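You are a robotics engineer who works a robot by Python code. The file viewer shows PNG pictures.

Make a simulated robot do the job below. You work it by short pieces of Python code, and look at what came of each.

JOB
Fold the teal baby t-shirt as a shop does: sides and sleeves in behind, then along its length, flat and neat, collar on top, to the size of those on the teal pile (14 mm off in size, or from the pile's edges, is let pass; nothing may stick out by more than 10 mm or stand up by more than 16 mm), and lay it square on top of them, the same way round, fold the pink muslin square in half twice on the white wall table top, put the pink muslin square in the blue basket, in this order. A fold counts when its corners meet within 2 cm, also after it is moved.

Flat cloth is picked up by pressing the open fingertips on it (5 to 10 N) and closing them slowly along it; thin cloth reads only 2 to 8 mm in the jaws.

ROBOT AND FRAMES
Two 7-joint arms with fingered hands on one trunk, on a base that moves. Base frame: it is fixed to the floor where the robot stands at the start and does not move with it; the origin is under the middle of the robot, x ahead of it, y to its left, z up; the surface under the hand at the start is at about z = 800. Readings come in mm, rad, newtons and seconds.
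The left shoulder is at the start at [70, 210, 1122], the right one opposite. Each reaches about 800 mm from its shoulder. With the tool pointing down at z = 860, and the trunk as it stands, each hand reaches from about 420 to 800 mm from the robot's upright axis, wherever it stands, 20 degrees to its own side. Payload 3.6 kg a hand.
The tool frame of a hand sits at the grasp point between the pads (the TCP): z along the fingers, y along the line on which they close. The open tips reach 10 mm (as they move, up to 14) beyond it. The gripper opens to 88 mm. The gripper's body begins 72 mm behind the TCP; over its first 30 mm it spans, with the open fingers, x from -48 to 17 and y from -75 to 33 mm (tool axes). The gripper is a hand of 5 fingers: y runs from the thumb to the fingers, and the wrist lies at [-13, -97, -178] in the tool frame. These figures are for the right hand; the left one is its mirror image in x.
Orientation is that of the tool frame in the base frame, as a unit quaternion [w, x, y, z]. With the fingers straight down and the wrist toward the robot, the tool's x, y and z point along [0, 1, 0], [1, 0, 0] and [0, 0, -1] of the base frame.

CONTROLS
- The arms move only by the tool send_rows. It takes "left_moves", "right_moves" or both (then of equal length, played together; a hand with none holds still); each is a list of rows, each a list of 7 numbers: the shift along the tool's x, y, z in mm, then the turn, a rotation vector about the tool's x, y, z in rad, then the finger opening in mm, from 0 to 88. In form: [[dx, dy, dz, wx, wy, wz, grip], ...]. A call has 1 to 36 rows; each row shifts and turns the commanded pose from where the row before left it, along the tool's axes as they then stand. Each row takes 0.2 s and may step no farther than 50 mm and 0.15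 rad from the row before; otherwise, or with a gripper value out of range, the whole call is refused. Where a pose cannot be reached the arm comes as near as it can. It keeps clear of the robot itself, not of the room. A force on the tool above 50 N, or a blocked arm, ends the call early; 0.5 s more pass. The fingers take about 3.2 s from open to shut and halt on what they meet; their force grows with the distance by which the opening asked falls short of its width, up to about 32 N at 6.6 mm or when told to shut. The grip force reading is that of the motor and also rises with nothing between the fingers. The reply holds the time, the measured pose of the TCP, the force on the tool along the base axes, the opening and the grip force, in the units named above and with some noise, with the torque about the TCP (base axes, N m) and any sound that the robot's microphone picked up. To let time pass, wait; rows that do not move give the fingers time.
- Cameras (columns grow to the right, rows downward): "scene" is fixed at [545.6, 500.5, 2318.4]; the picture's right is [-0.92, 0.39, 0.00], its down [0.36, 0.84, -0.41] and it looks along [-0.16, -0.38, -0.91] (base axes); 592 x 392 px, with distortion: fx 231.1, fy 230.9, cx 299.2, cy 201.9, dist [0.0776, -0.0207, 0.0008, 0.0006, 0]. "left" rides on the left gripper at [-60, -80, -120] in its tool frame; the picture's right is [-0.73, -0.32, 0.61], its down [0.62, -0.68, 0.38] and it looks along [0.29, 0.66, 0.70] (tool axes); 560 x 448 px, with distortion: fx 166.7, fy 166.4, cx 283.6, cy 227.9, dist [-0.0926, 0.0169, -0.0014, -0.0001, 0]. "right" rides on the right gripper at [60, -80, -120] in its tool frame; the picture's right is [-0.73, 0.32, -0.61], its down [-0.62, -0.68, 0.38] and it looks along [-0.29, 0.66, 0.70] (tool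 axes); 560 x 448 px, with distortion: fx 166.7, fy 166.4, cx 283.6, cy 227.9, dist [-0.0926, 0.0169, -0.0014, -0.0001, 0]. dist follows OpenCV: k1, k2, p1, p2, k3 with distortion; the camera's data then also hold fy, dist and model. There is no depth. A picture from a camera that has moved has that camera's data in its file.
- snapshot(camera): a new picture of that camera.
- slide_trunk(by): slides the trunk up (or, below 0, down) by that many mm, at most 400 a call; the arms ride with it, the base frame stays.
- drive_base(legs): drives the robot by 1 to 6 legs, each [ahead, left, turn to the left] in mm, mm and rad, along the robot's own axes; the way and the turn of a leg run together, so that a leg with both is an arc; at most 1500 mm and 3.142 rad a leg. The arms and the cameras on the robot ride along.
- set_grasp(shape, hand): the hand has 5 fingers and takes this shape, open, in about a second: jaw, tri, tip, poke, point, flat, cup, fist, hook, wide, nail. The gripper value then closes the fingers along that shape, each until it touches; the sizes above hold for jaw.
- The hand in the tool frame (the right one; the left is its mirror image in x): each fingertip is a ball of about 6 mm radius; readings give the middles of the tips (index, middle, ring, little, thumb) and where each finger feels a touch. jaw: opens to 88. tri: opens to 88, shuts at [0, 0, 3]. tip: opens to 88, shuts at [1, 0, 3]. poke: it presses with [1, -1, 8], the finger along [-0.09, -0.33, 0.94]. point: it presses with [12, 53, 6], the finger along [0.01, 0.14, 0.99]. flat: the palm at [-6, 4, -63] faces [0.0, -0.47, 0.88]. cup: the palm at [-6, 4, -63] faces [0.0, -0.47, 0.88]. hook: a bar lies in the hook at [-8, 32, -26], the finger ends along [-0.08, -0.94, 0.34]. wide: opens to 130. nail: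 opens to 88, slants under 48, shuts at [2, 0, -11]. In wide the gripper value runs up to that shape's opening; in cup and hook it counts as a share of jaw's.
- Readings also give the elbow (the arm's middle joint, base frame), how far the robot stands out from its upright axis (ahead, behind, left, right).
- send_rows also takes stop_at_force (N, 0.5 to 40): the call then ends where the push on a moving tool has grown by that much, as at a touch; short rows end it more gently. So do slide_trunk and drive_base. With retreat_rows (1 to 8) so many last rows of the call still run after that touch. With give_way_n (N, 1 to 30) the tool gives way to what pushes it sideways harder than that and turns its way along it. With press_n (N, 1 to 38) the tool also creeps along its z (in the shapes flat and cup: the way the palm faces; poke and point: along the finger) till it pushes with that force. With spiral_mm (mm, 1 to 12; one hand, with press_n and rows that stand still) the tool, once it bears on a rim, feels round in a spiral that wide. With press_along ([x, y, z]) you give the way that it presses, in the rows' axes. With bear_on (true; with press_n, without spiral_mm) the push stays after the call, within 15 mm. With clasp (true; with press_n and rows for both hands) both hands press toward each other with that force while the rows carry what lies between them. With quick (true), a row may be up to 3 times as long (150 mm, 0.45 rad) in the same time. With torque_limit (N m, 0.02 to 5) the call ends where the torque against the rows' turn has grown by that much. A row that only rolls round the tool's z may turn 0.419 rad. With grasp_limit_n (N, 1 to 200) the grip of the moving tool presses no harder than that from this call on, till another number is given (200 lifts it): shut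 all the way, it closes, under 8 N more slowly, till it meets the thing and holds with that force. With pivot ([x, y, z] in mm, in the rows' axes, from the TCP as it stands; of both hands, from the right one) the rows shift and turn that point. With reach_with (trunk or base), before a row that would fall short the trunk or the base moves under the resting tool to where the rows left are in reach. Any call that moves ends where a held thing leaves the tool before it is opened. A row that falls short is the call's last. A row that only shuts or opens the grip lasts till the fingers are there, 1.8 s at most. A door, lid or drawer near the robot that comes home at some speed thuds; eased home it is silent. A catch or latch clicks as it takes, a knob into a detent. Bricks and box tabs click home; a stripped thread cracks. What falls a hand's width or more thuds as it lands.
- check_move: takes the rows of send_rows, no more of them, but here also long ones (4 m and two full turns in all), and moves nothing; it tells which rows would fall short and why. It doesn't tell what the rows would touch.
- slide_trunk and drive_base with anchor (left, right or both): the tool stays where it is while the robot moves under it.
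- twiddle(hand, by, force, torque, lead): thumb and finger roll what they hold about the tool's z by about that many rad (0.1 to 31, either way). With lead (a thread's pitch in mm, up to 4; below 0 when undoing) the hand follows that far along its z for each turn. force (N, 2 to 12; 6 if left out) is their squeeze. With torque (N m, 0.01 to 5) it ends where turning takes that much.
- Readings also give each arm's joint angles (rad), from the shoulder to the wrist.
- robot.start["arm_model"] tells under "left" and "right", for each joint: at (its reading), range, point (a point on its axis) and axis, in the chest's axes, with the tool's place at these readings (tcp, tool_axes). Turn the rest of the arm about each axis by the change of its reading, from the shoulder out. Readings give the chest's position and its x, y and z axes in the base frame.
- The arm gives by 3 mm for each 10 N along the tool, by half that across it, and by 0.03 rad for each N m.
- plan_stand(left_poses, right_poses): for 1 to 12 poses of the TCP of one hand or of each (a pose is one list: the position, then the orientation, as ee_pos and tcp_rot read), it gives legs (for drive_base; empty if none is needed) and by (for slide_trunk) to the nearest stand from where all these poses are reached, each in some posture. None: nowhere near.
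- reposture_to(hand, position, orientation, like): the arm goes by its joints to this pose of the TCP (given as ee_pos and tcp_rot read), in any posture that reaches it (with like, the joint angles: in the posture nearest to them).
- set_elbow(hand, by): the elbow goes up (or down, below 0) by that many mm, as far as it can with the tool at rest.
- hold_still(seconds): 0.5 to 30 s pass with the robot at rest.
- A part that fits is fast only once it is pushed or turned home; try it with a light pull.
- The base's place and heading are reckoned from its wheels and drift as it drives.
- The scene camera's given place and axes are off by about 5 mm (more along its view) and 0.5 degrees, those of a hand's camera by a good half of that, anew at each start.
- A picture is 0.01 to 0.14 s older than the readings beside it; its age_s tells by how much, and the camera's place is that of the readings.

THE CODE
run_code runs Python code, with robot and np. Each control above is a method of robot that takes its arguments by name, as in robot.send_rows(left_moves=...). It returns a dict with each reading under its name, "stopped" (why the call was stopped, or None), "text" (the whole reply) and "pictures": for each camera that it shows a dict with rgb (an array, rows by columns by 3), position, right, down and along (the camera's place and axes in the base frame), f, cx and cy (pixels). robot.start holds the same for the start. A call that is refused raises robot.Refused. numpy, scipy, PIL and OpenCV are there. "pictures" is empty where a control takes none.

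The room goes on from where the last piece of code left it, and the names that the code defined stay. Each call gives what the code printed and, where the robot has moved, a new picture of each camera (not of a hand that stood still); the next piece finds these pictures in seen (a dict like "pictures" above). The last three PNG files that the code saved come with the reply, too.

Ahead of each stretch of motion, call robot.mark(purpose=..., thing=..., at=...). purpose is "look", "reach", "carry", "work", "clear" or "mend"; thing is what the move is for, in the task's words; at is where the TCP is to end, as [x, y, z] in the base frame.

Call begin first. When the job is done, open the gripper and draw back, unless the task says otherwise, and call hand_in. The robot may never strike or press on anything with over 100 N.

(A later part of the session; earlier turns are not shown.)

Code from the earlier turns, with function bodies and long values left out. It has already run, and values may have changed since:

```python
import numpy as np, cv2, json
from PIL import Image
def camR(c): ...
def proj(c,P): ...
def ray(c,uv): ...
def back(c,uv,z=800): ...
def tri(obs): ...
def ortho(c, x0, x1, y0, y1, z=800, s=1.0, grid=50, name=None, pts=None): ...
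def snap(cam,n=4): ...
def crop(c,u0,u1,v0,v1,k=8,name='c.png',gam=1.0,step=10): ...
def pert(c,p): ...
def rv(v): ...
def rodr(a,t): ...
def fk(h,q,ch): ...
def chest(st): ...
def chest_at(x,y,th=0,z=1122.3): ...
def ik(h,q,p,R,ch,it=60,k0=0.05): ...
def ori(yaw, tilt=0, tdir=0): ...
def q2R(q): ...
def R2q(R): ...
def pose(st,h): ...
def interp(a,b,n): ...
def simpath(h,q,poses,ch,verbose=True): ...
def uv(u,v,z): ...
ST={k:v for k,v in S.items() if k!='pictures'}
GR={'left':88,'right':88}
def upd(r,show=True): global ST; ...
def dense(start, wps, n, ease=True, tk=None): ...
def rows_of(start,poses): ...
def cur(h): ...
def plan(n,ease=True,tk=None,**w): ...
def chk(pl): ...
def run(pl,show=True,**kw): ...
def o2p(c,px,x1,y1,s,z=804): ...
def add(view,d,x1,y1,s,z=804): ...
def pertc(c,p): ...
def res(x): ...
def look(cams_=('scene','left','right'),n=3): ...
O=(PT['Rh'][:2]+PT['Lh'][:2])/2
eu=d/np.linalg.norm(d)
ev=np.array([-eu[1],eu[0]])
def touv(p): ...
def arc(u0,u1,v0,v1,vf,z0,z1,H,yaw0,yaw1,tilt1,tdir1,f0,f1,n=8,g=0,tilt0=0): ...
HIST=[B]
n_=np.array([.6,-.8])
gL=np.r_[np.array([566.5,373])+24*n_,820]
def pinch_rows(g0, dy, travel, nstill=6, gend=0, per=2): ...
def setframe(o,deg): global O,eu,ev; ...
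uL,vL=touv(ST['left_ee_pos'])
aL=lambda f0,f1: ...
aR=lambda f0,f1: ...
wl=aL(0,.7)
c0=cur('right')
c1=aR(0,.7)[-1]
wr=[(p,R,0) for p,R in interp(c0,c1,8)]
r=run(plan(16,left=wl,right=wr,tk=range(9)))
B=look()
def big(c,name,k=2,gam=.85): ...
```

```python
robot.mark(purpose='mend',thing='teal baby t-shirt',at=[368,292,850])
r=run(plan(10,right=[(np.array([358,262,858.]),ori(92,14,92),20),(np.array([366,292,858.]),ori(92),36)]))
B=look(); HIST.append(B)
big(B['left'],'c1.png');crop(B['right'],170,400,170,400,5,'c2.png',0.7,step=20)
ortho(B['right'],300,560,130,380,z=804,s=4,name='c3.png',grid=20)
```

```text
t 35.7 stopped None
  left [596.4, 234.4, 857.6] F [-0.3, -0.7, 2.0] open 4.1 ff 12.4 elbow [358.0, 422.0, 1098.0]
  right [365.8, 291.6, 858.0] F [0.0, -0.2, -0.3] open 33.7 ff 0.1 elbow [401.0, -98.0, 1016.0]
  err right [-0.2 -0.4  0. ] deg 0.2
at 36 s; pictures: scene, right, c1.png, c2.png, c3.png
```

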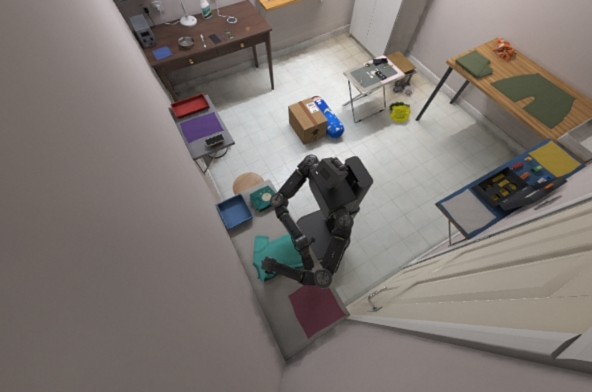

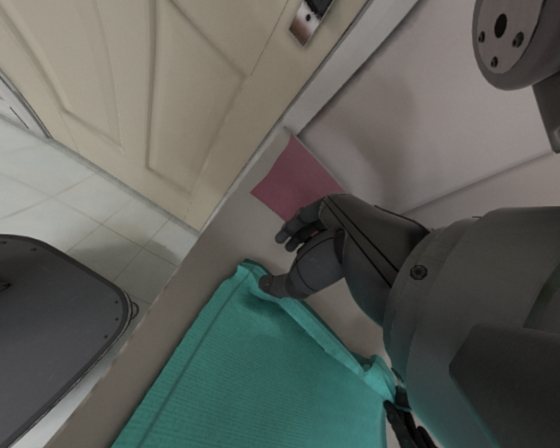

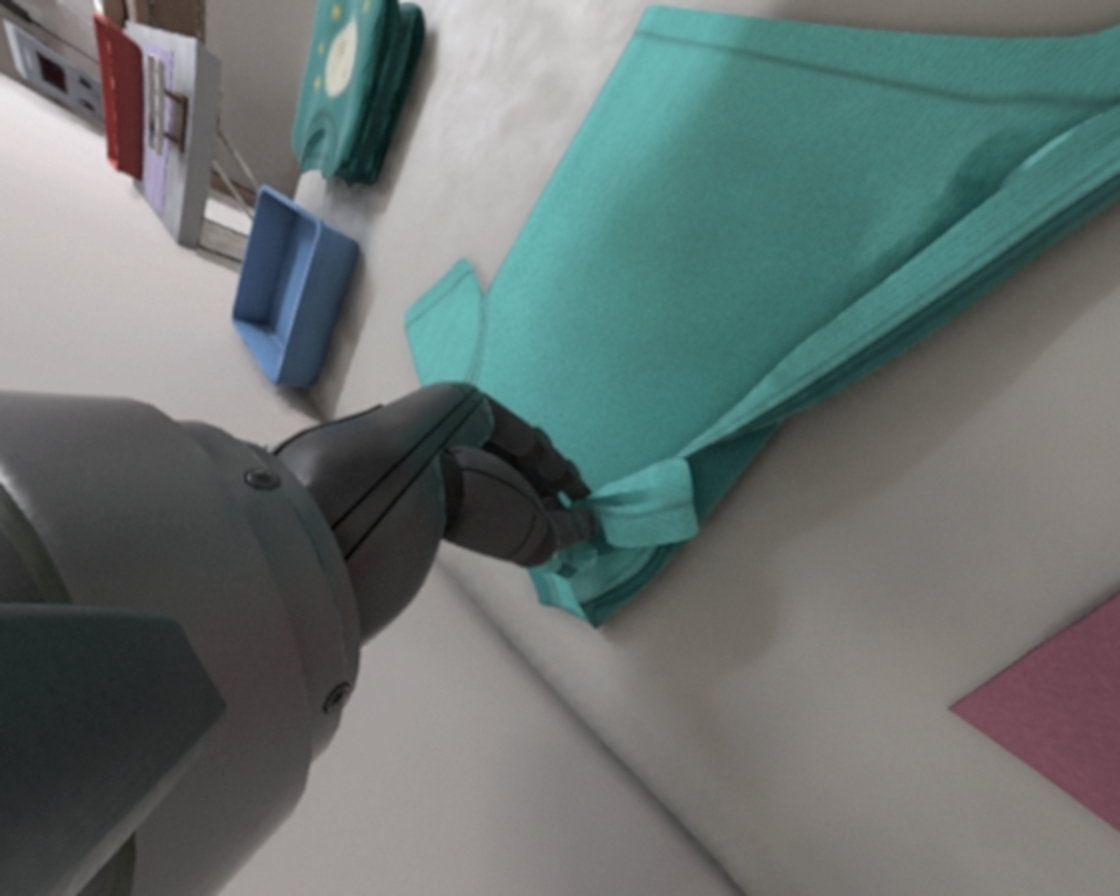

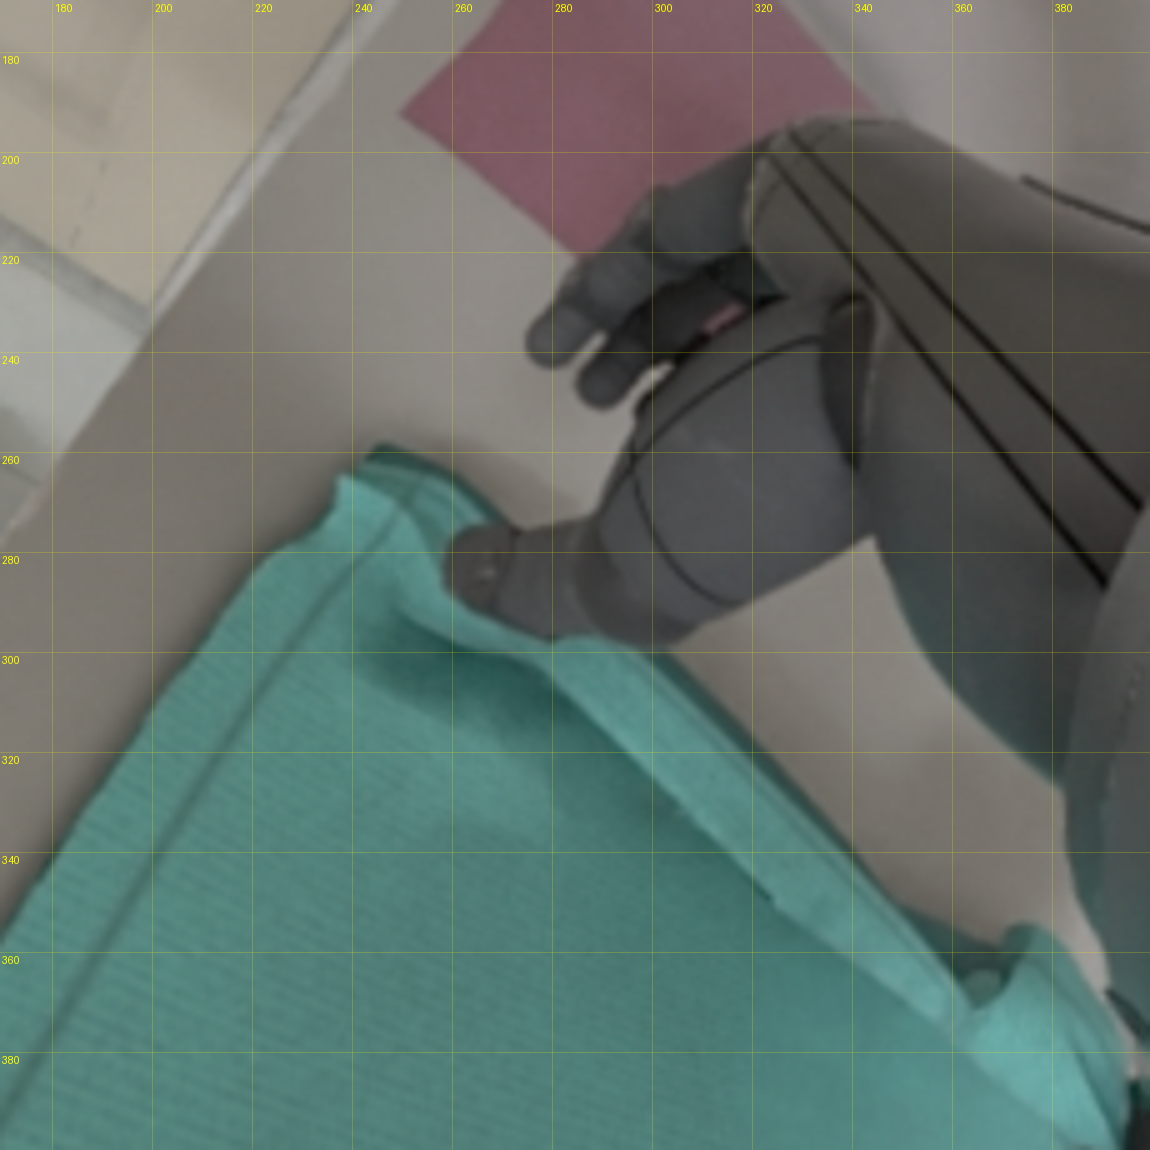

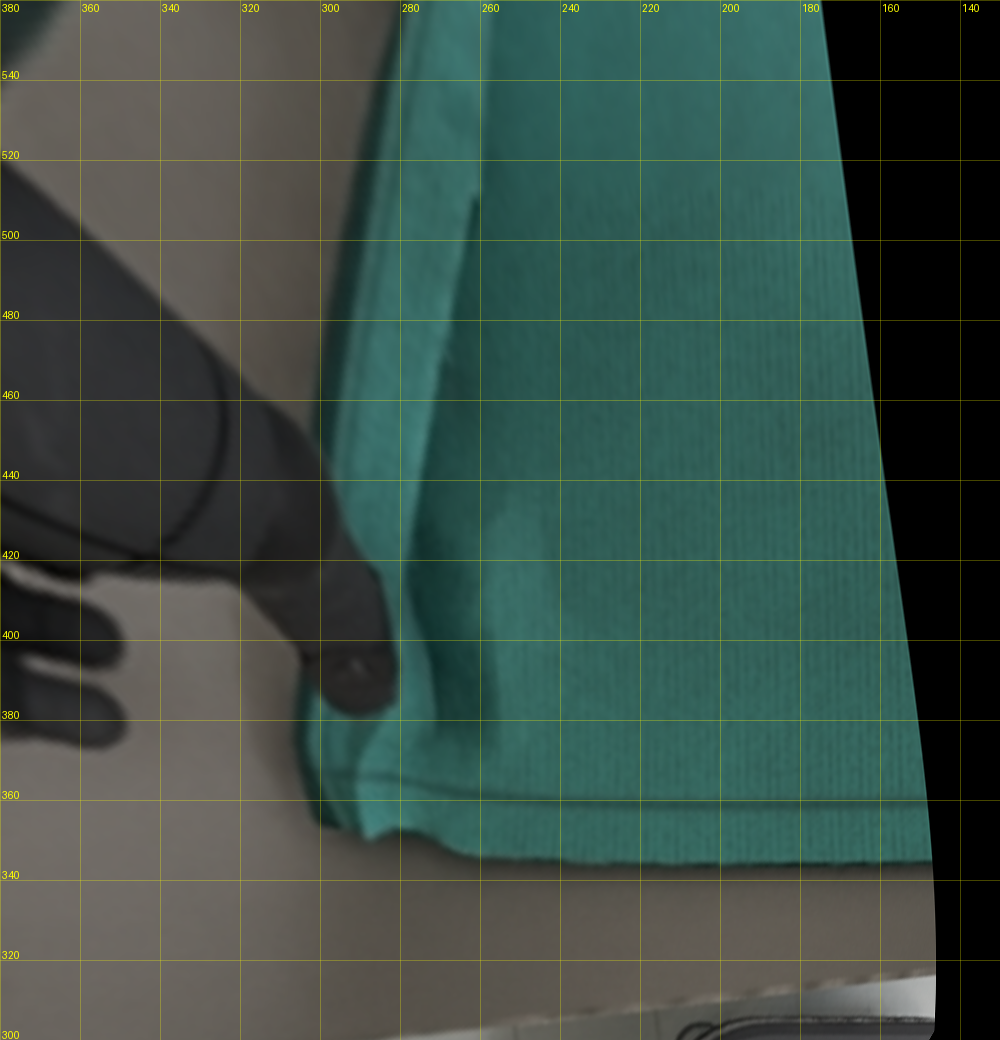

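```python
robot.mark(purpose='mend',thing='teal baby t-shirt',at=[368,285,815])
pl=plan(7,right=[(np.array([368,287,814.5]),ori(92),38)])
p,R,g=pl['right'][-1]
for i,g in enumerate([34,30,26,22,18,14,0,0,0,0,0,0]): pl['right'].append((p+[0,-.5*min(i+1,8),0],R,g))
r=run(pl,grasp_limit_n=12)
print(r['right_fingertips'])
B=look(); HIST.append(B)
big(B['left'],'c1.png');crop(B['right'],170,400,170,400,5,'c2.png',0.7,step=20)
```

```text
t 40.5 stopped None
  left [596.4, 234.4, 857.5] F [-0.4, -0.5, 2.3] open 4.1 ff 12.2 elbow [358.0, 422.0, 1098.0]
  right [368.5, 283.4, 815.0] F [0.2, 0.3, 0.3] open 7.1 ff 12.1 elbow [395.0, -108.0, 994.0]
  err right [0.5 0.4 0.5] deg 0.2
[[5.3, 8.9, 2.9], [-9.0, 9.5, 3.2], [-22.2, 4.2, 0.4], [-35.5, 5.4, -10.4], [1.0, -2.3, -0.4]]
at 41 s; pictures: scene, right, c1.png, c2.png
```

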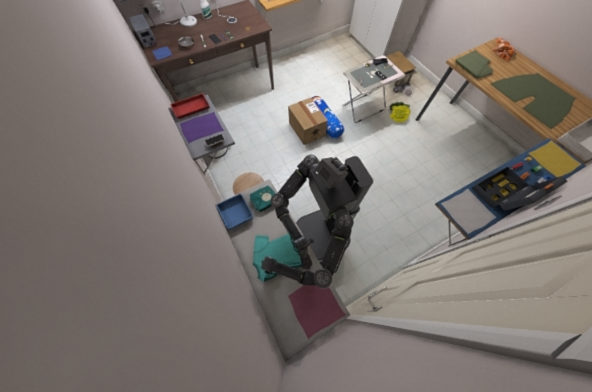

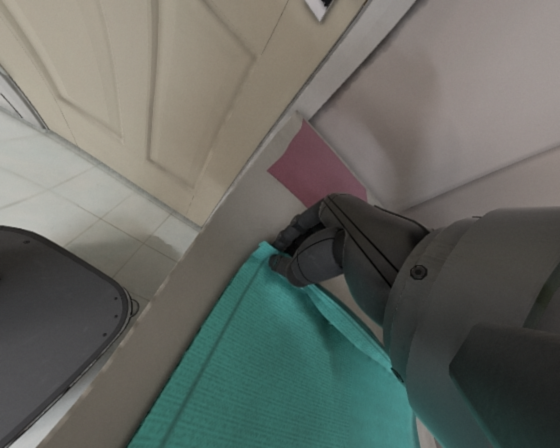

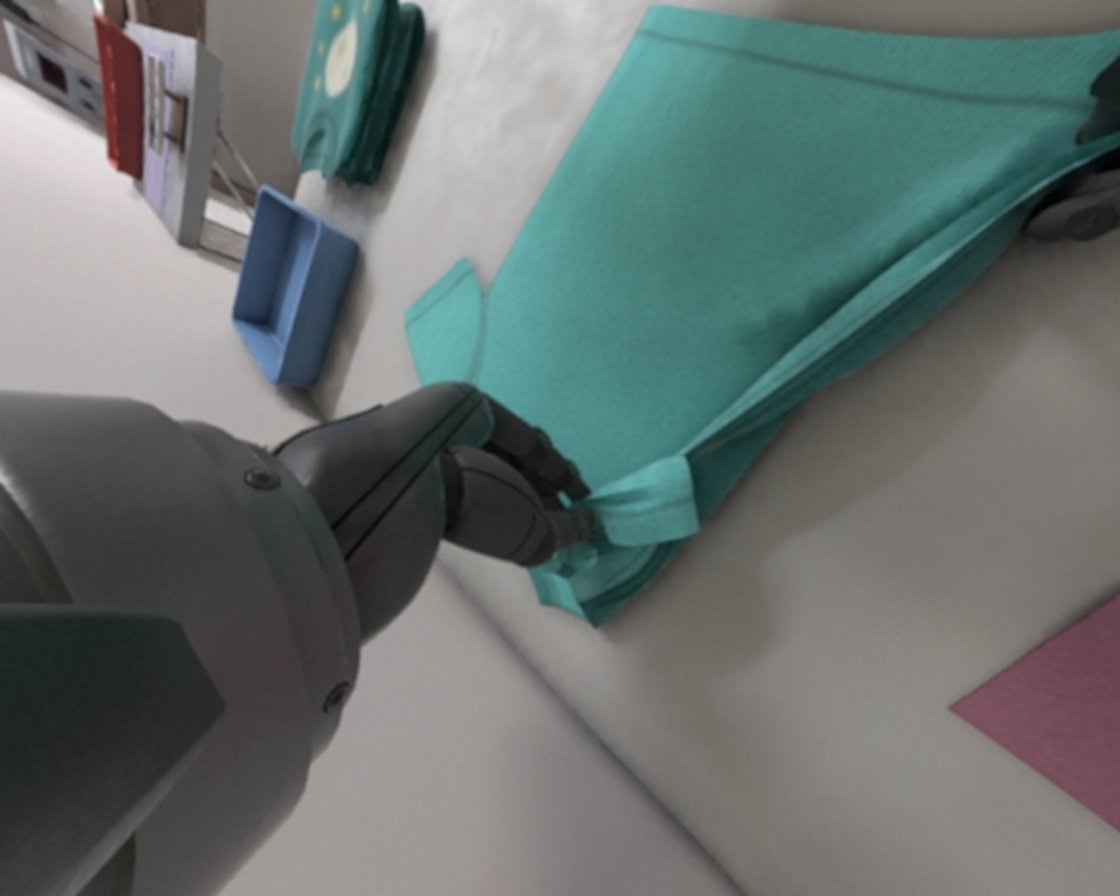

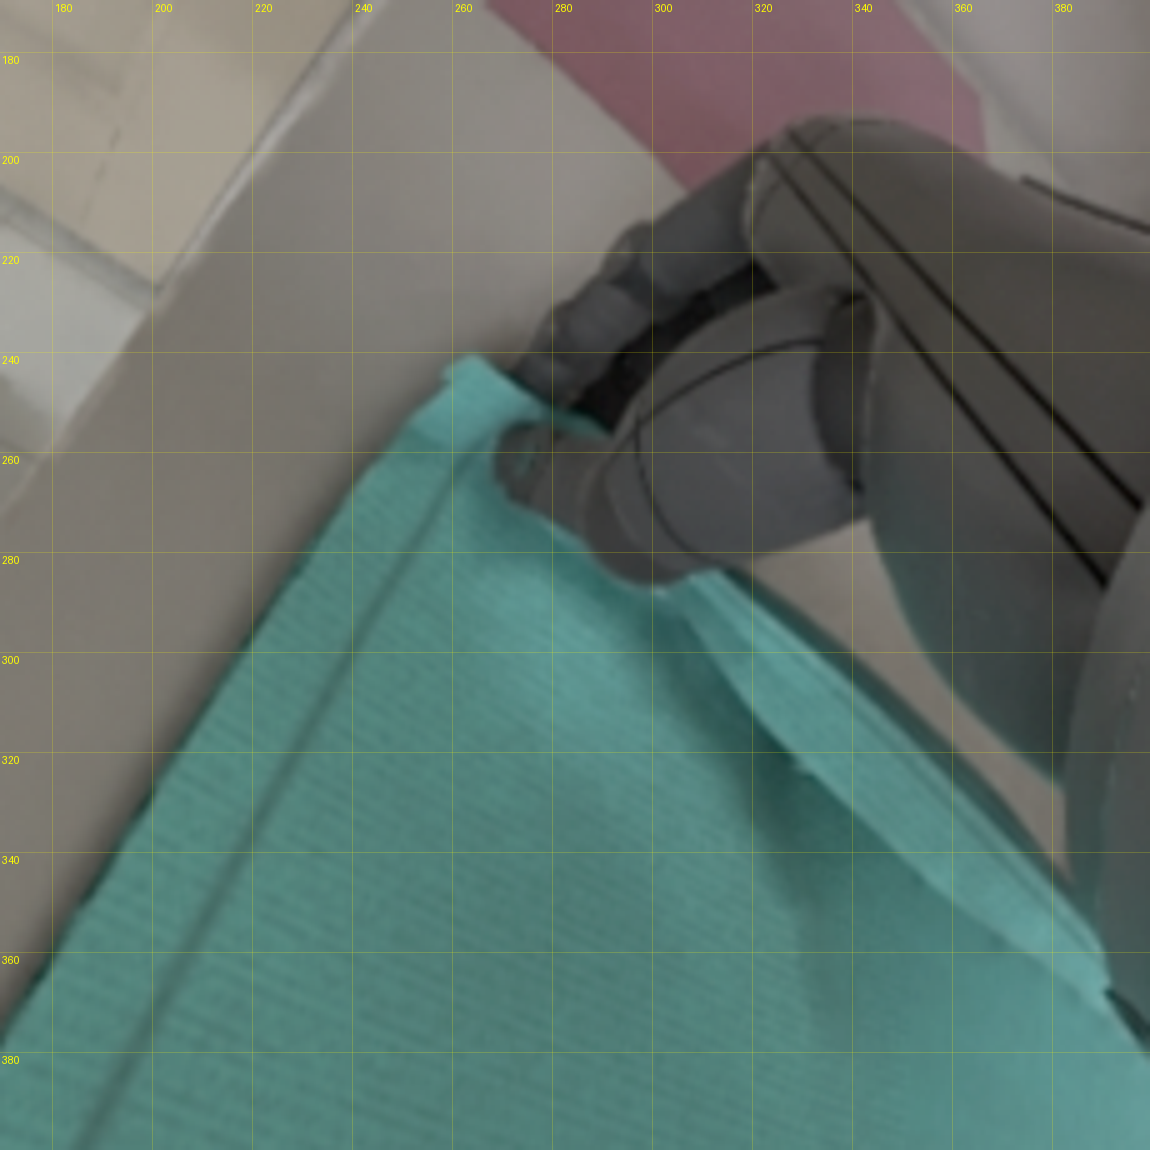

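```python
setframe((344,189),1.5)
uL,vL=touv(ST['left_ee_pos']);uR,vR=touv(ST['right_ee_pos']); print(uL,vL,uR,vR)
wr=arc(uR,uR-2,vR,40,72,815,822,20,92,92,35,92,0,1)
c0=cur('left'); c1=(uv(uL+2,4,828),ori(-116,38,68),0)
wl=[(c0[0]+(c1[0]-c0[0])*np.array([f,f,f*f]),R,0) for f,(p,R) in zip(np.arange(1,9)/8,interp(c0,c1,8))]
robot.mark(purpose='work',thing='teal baby t-shirt',at=wr[-1][0].round().tolist())
r=run(plan(14,left=wl,right=wr,tk=range(9)))
print(r['left_fingertips'],r['right_fingertips'])
B=look(); HIST.append(B)
big(B['left'],'c1.png');big(B['right'],'c2.png')
ortho(B['left'],300,740,20,380,z=806,s=2.5,name='c3.png',grid=20)
```

```text
253.50194227700808 38.777380800983124 26.96270838216438 93.72631624414969
t 44.0 stopped None
  left [599.7, 199.7, 828.5] F [0.3, -0.7, 2.7] open 4.1 ff 12.0 elbow [408.0, 354.0, 1131.0]
  right [367.7, 229.1, 822.2] F [0.6, 0.8, 1.0] open 6.1 ff 12.3 elbow [371.0, -244.0, 925.0]
  err left [0.4 0.  0.5] deg 0.2
  err right [-0.2 -0.5  0.2] deg 0.5
[[-5.6, 8.6, 3.3], [10.0, 6.6, 1.5], [23.0, 1.7, 1.4], [36.3, 3.9, -9.6], [-1.6, -4.7, 0.7]] [[5.3, 8.9, 2.9], [-9.0, 9.5, 3.2], [-22.2, 4.2, 0.4], [-35.5, 5.3, -10.2], [1.0, -2.3, -0.4]]
at 45 s; pictures: scene, right, left, c1.png, c2.png, c3.png
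```

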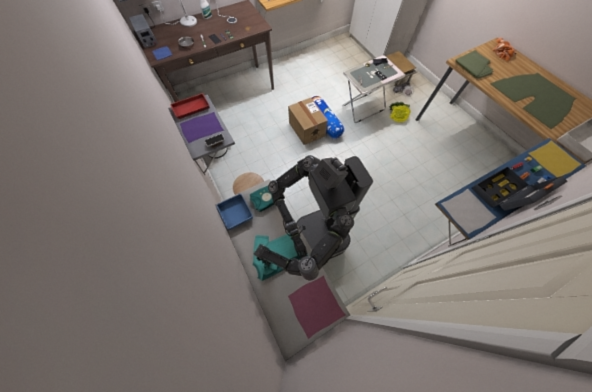

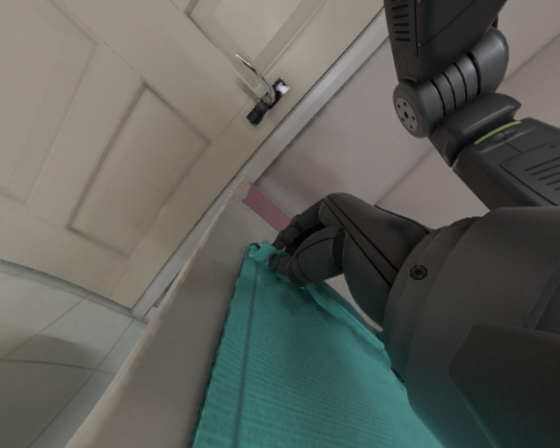

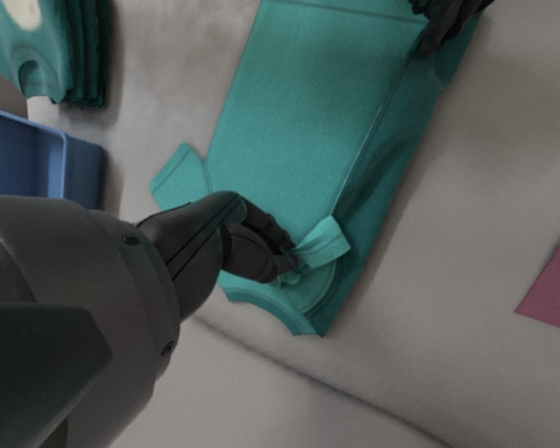

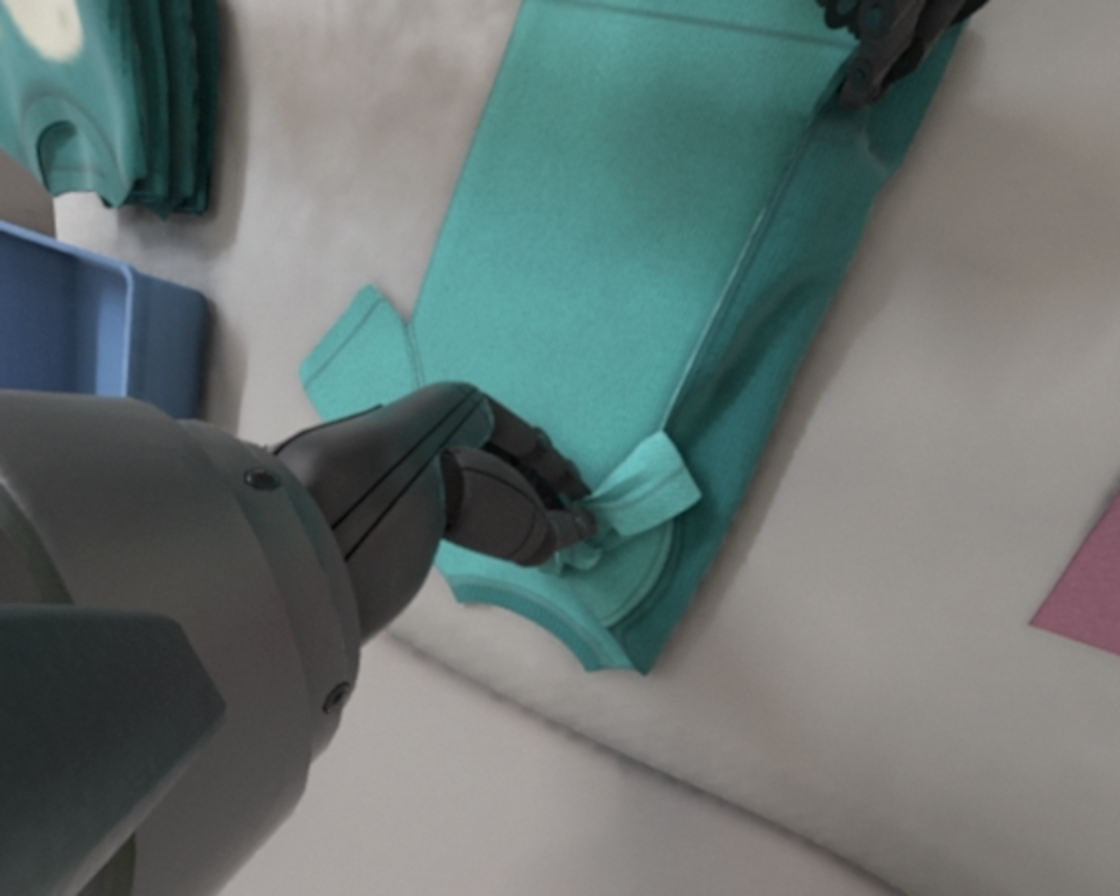

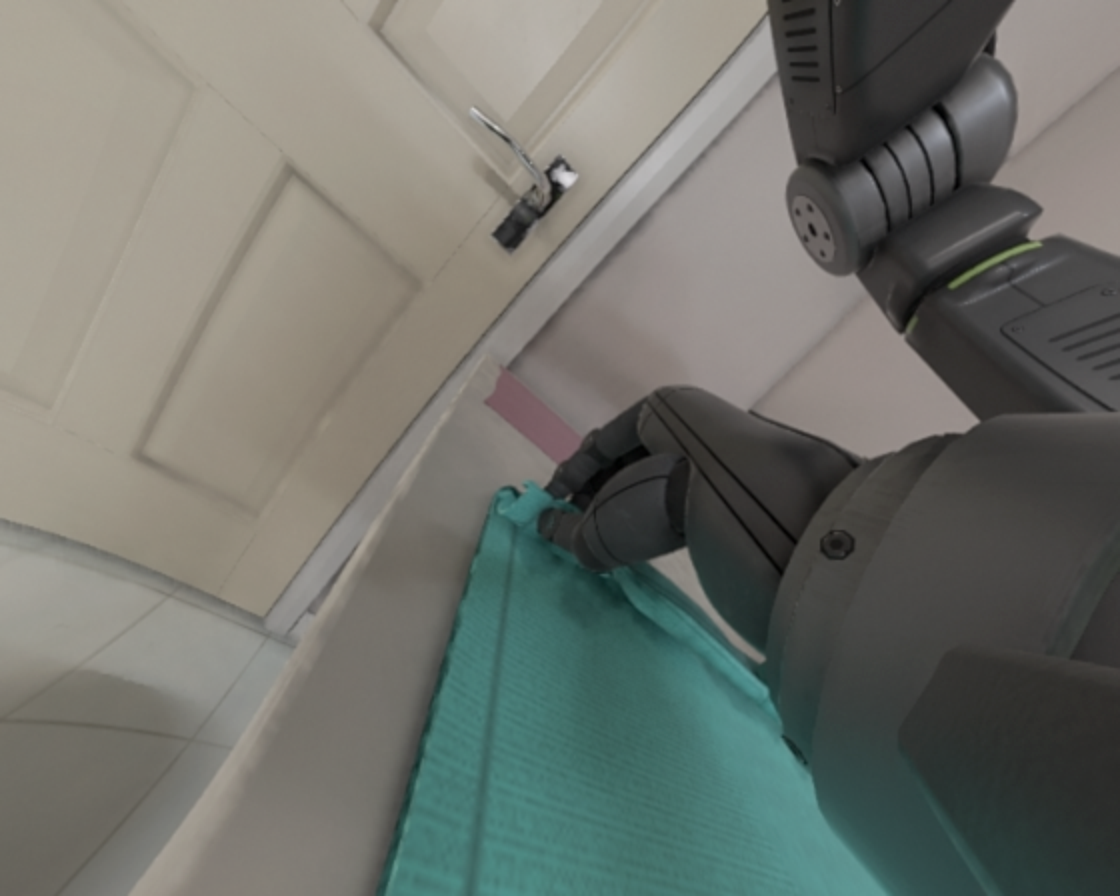

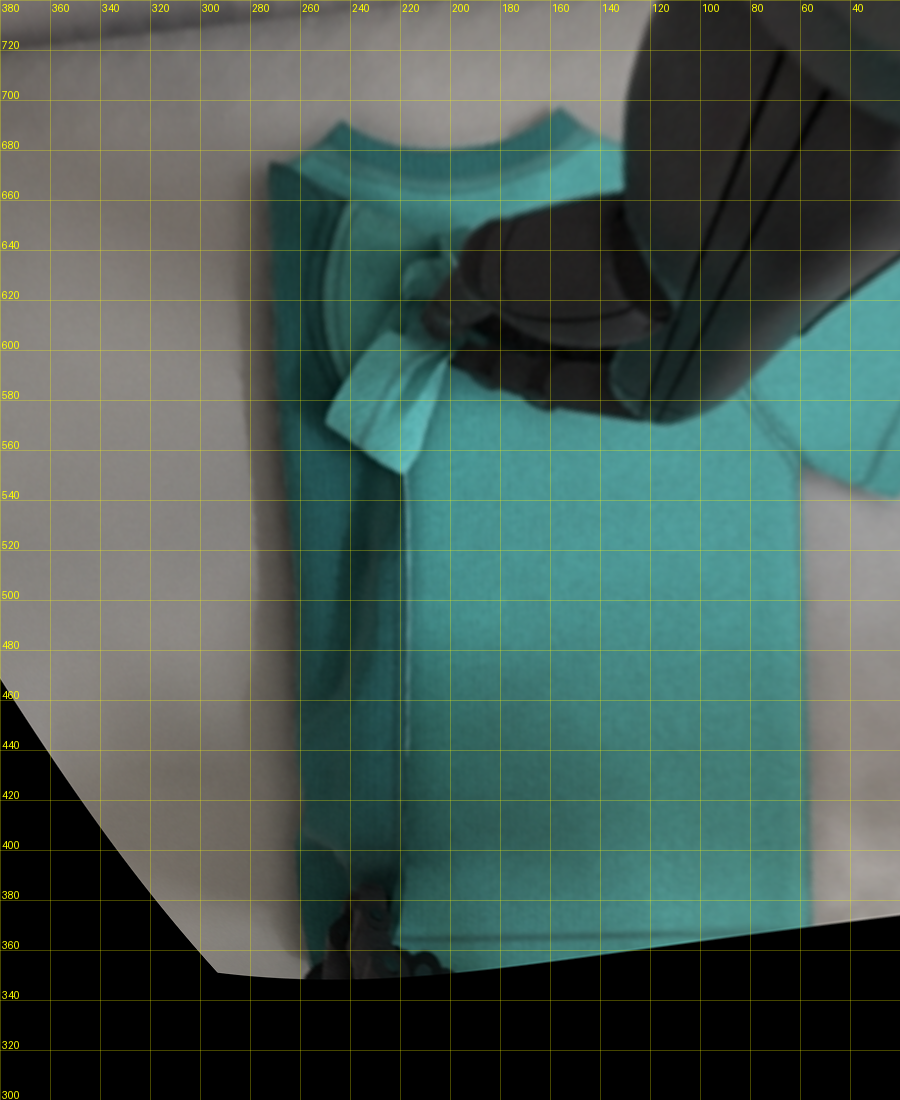

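```python
pl_,Rl=pose(ST,'left'); pr,Rr=pose(ST,'right')
robot.mark(purpose='clear',thing='teal baby t-shirt',at=[600,150,880])
wl=[(pl_+[0,-1,2],Rl,16),(pl_+[0,-3,4],Rl,30),(pl_+[-3,-20,14],ori(-116,32,68),36),(pl_+[-3,-40,36],ori(-116,24,68),36),(pl_+[0,-70,60],ori(-116,14,68),36)]
wr=[(pr+[0,-1,1],Rr,14),(pr+[0,-5,2],ori(92,28,92),24),(pr+[0,-25,-1],ori(92,10,92),26),(pr+[0,-50,-2],ori(92),26),(pr+[0,-90,40],ori(92),30)]
r=run(plan(20,left=wl,right=wr,tk=[0,1,2,3,4,5.5],ease=False))
B=look(); HIST.append(B)
big(B['left'],'c1.png');big(B['right'],'c2.png')
ortho(B['left'],300,740,-40,340,z=806,s=2.5,name='c3.png',grid=20)
```

```text
t 50.4 stopped None
  left [599.9, 129.1, 887.8] F [-0.1, -0.5, 0.6] open 35.7 ff 0.0 elbow [410.0, 349.0, 1139.0]
  right [368.5, 139.1, 861.6] F [0.2, 0.1, -0.6] open 30.9 ff 0.0 elbow [422.0, -247.0, 1016.0]
  err left [ 0.2 -0.6 -0.7] deg 0.2
  err right [ 0.8  0.  -0.6] deg 0.1
at 50 s; pictures: scene, right, left, c1.png, c2.png, c3.png
```

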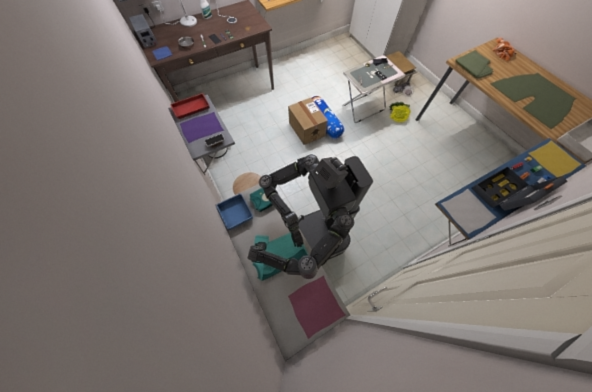

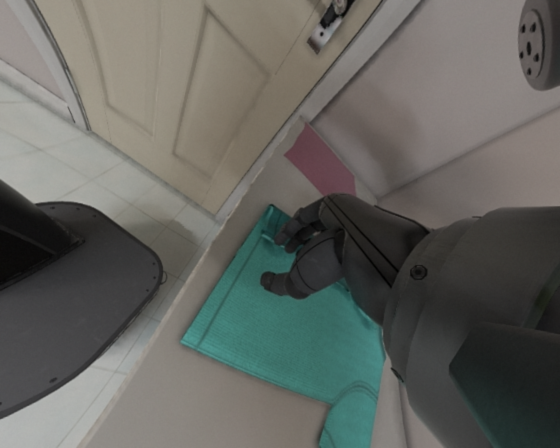

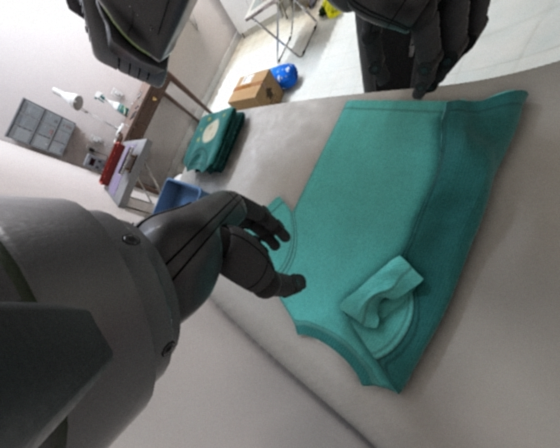

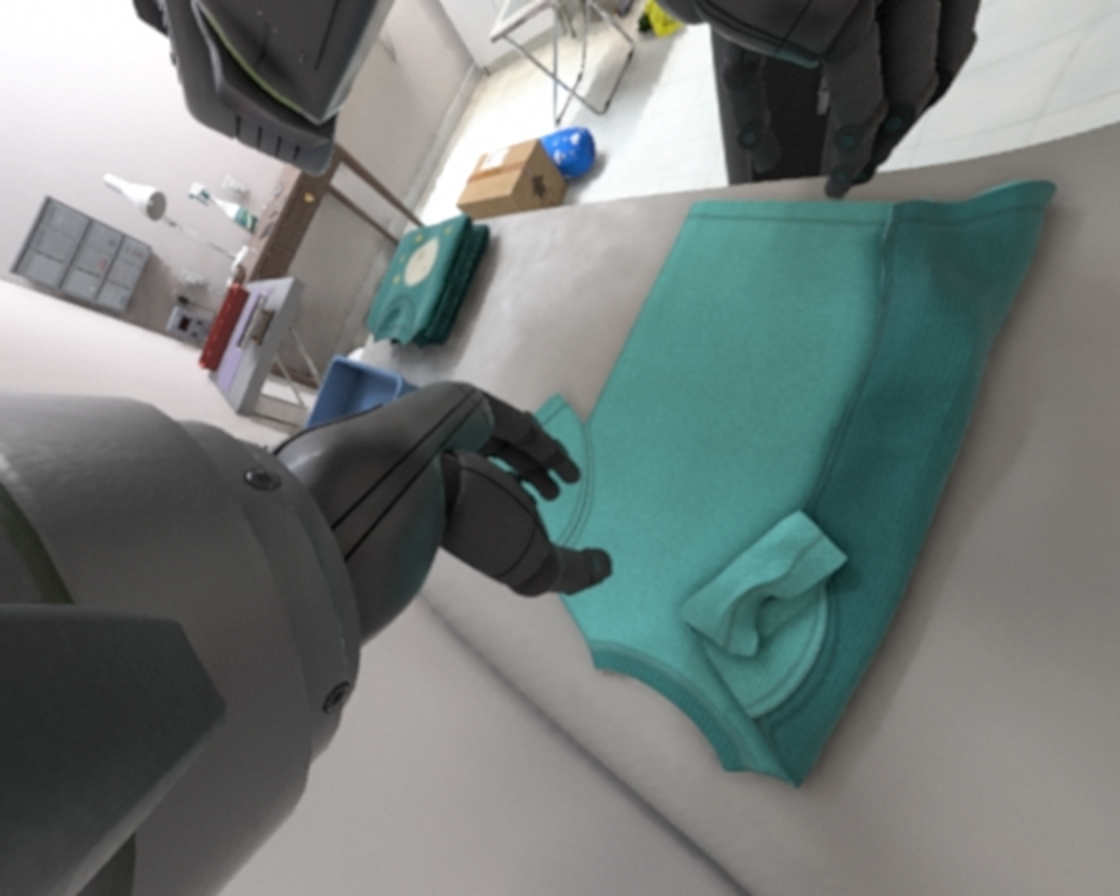

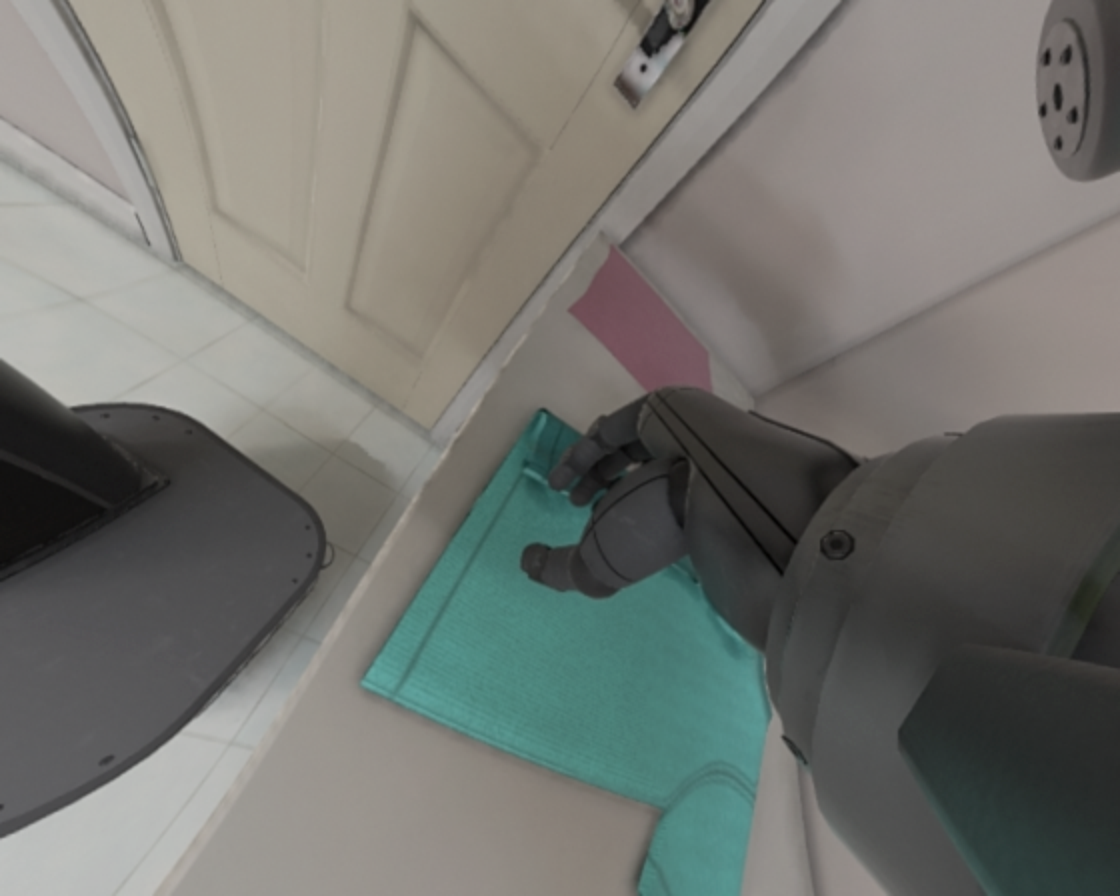

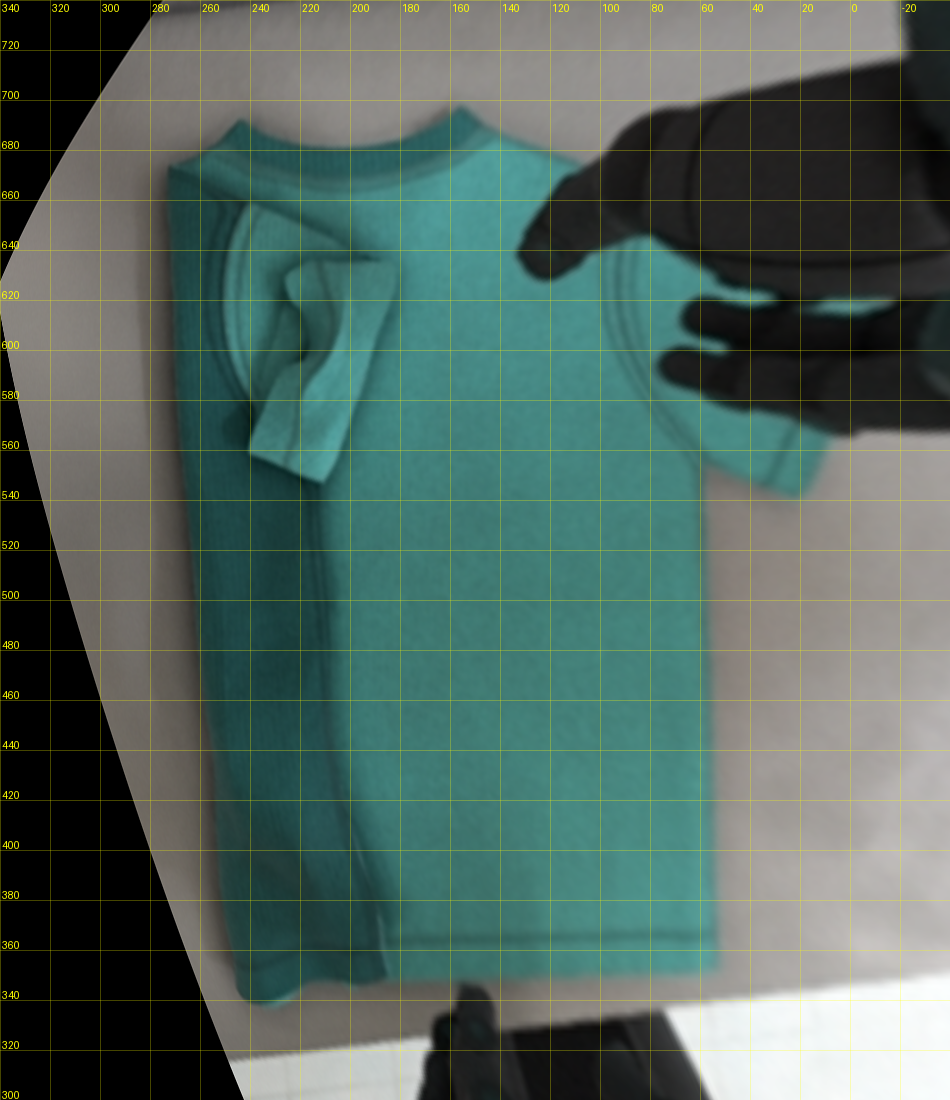

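```python
robot.mark(purpose='mend',thing='teal baby t-shirt sleeve',at=[566,228,862])
r=run(plan(10,left=[(np.array([566,228,862.]),ori(-105),52)]))
B=look(); HIST.append(B)
crop(HIST[-2]['left'],320,450,240,380,8,'c1.png',0.8)
crop(B['left'],230,400,190,350,7,'c2.png',0.8)
ortho(B['left'],440,720,100,340,z=812,s=3.5,name='c3.png',grid=20)
```

```text
t 52.9 stopped None
  left [565.6, 228.2, 861.8] F [-0.3, -1.0, 0.5] open 51.3 ff 0.1 elbow [342.0, 439.0, 1109.0]
  right [368.4, 139.4, 861.4] F [0.0, 0.0, -0.6] open 30.9 ff 0.1 elbow [422.0, -247.0, 1016.0]
  err left [-0.4  0.2 -0.2] deg 0.3
at 53 s; pictures: scene, left, c1.png, c2.png, c3.png
```

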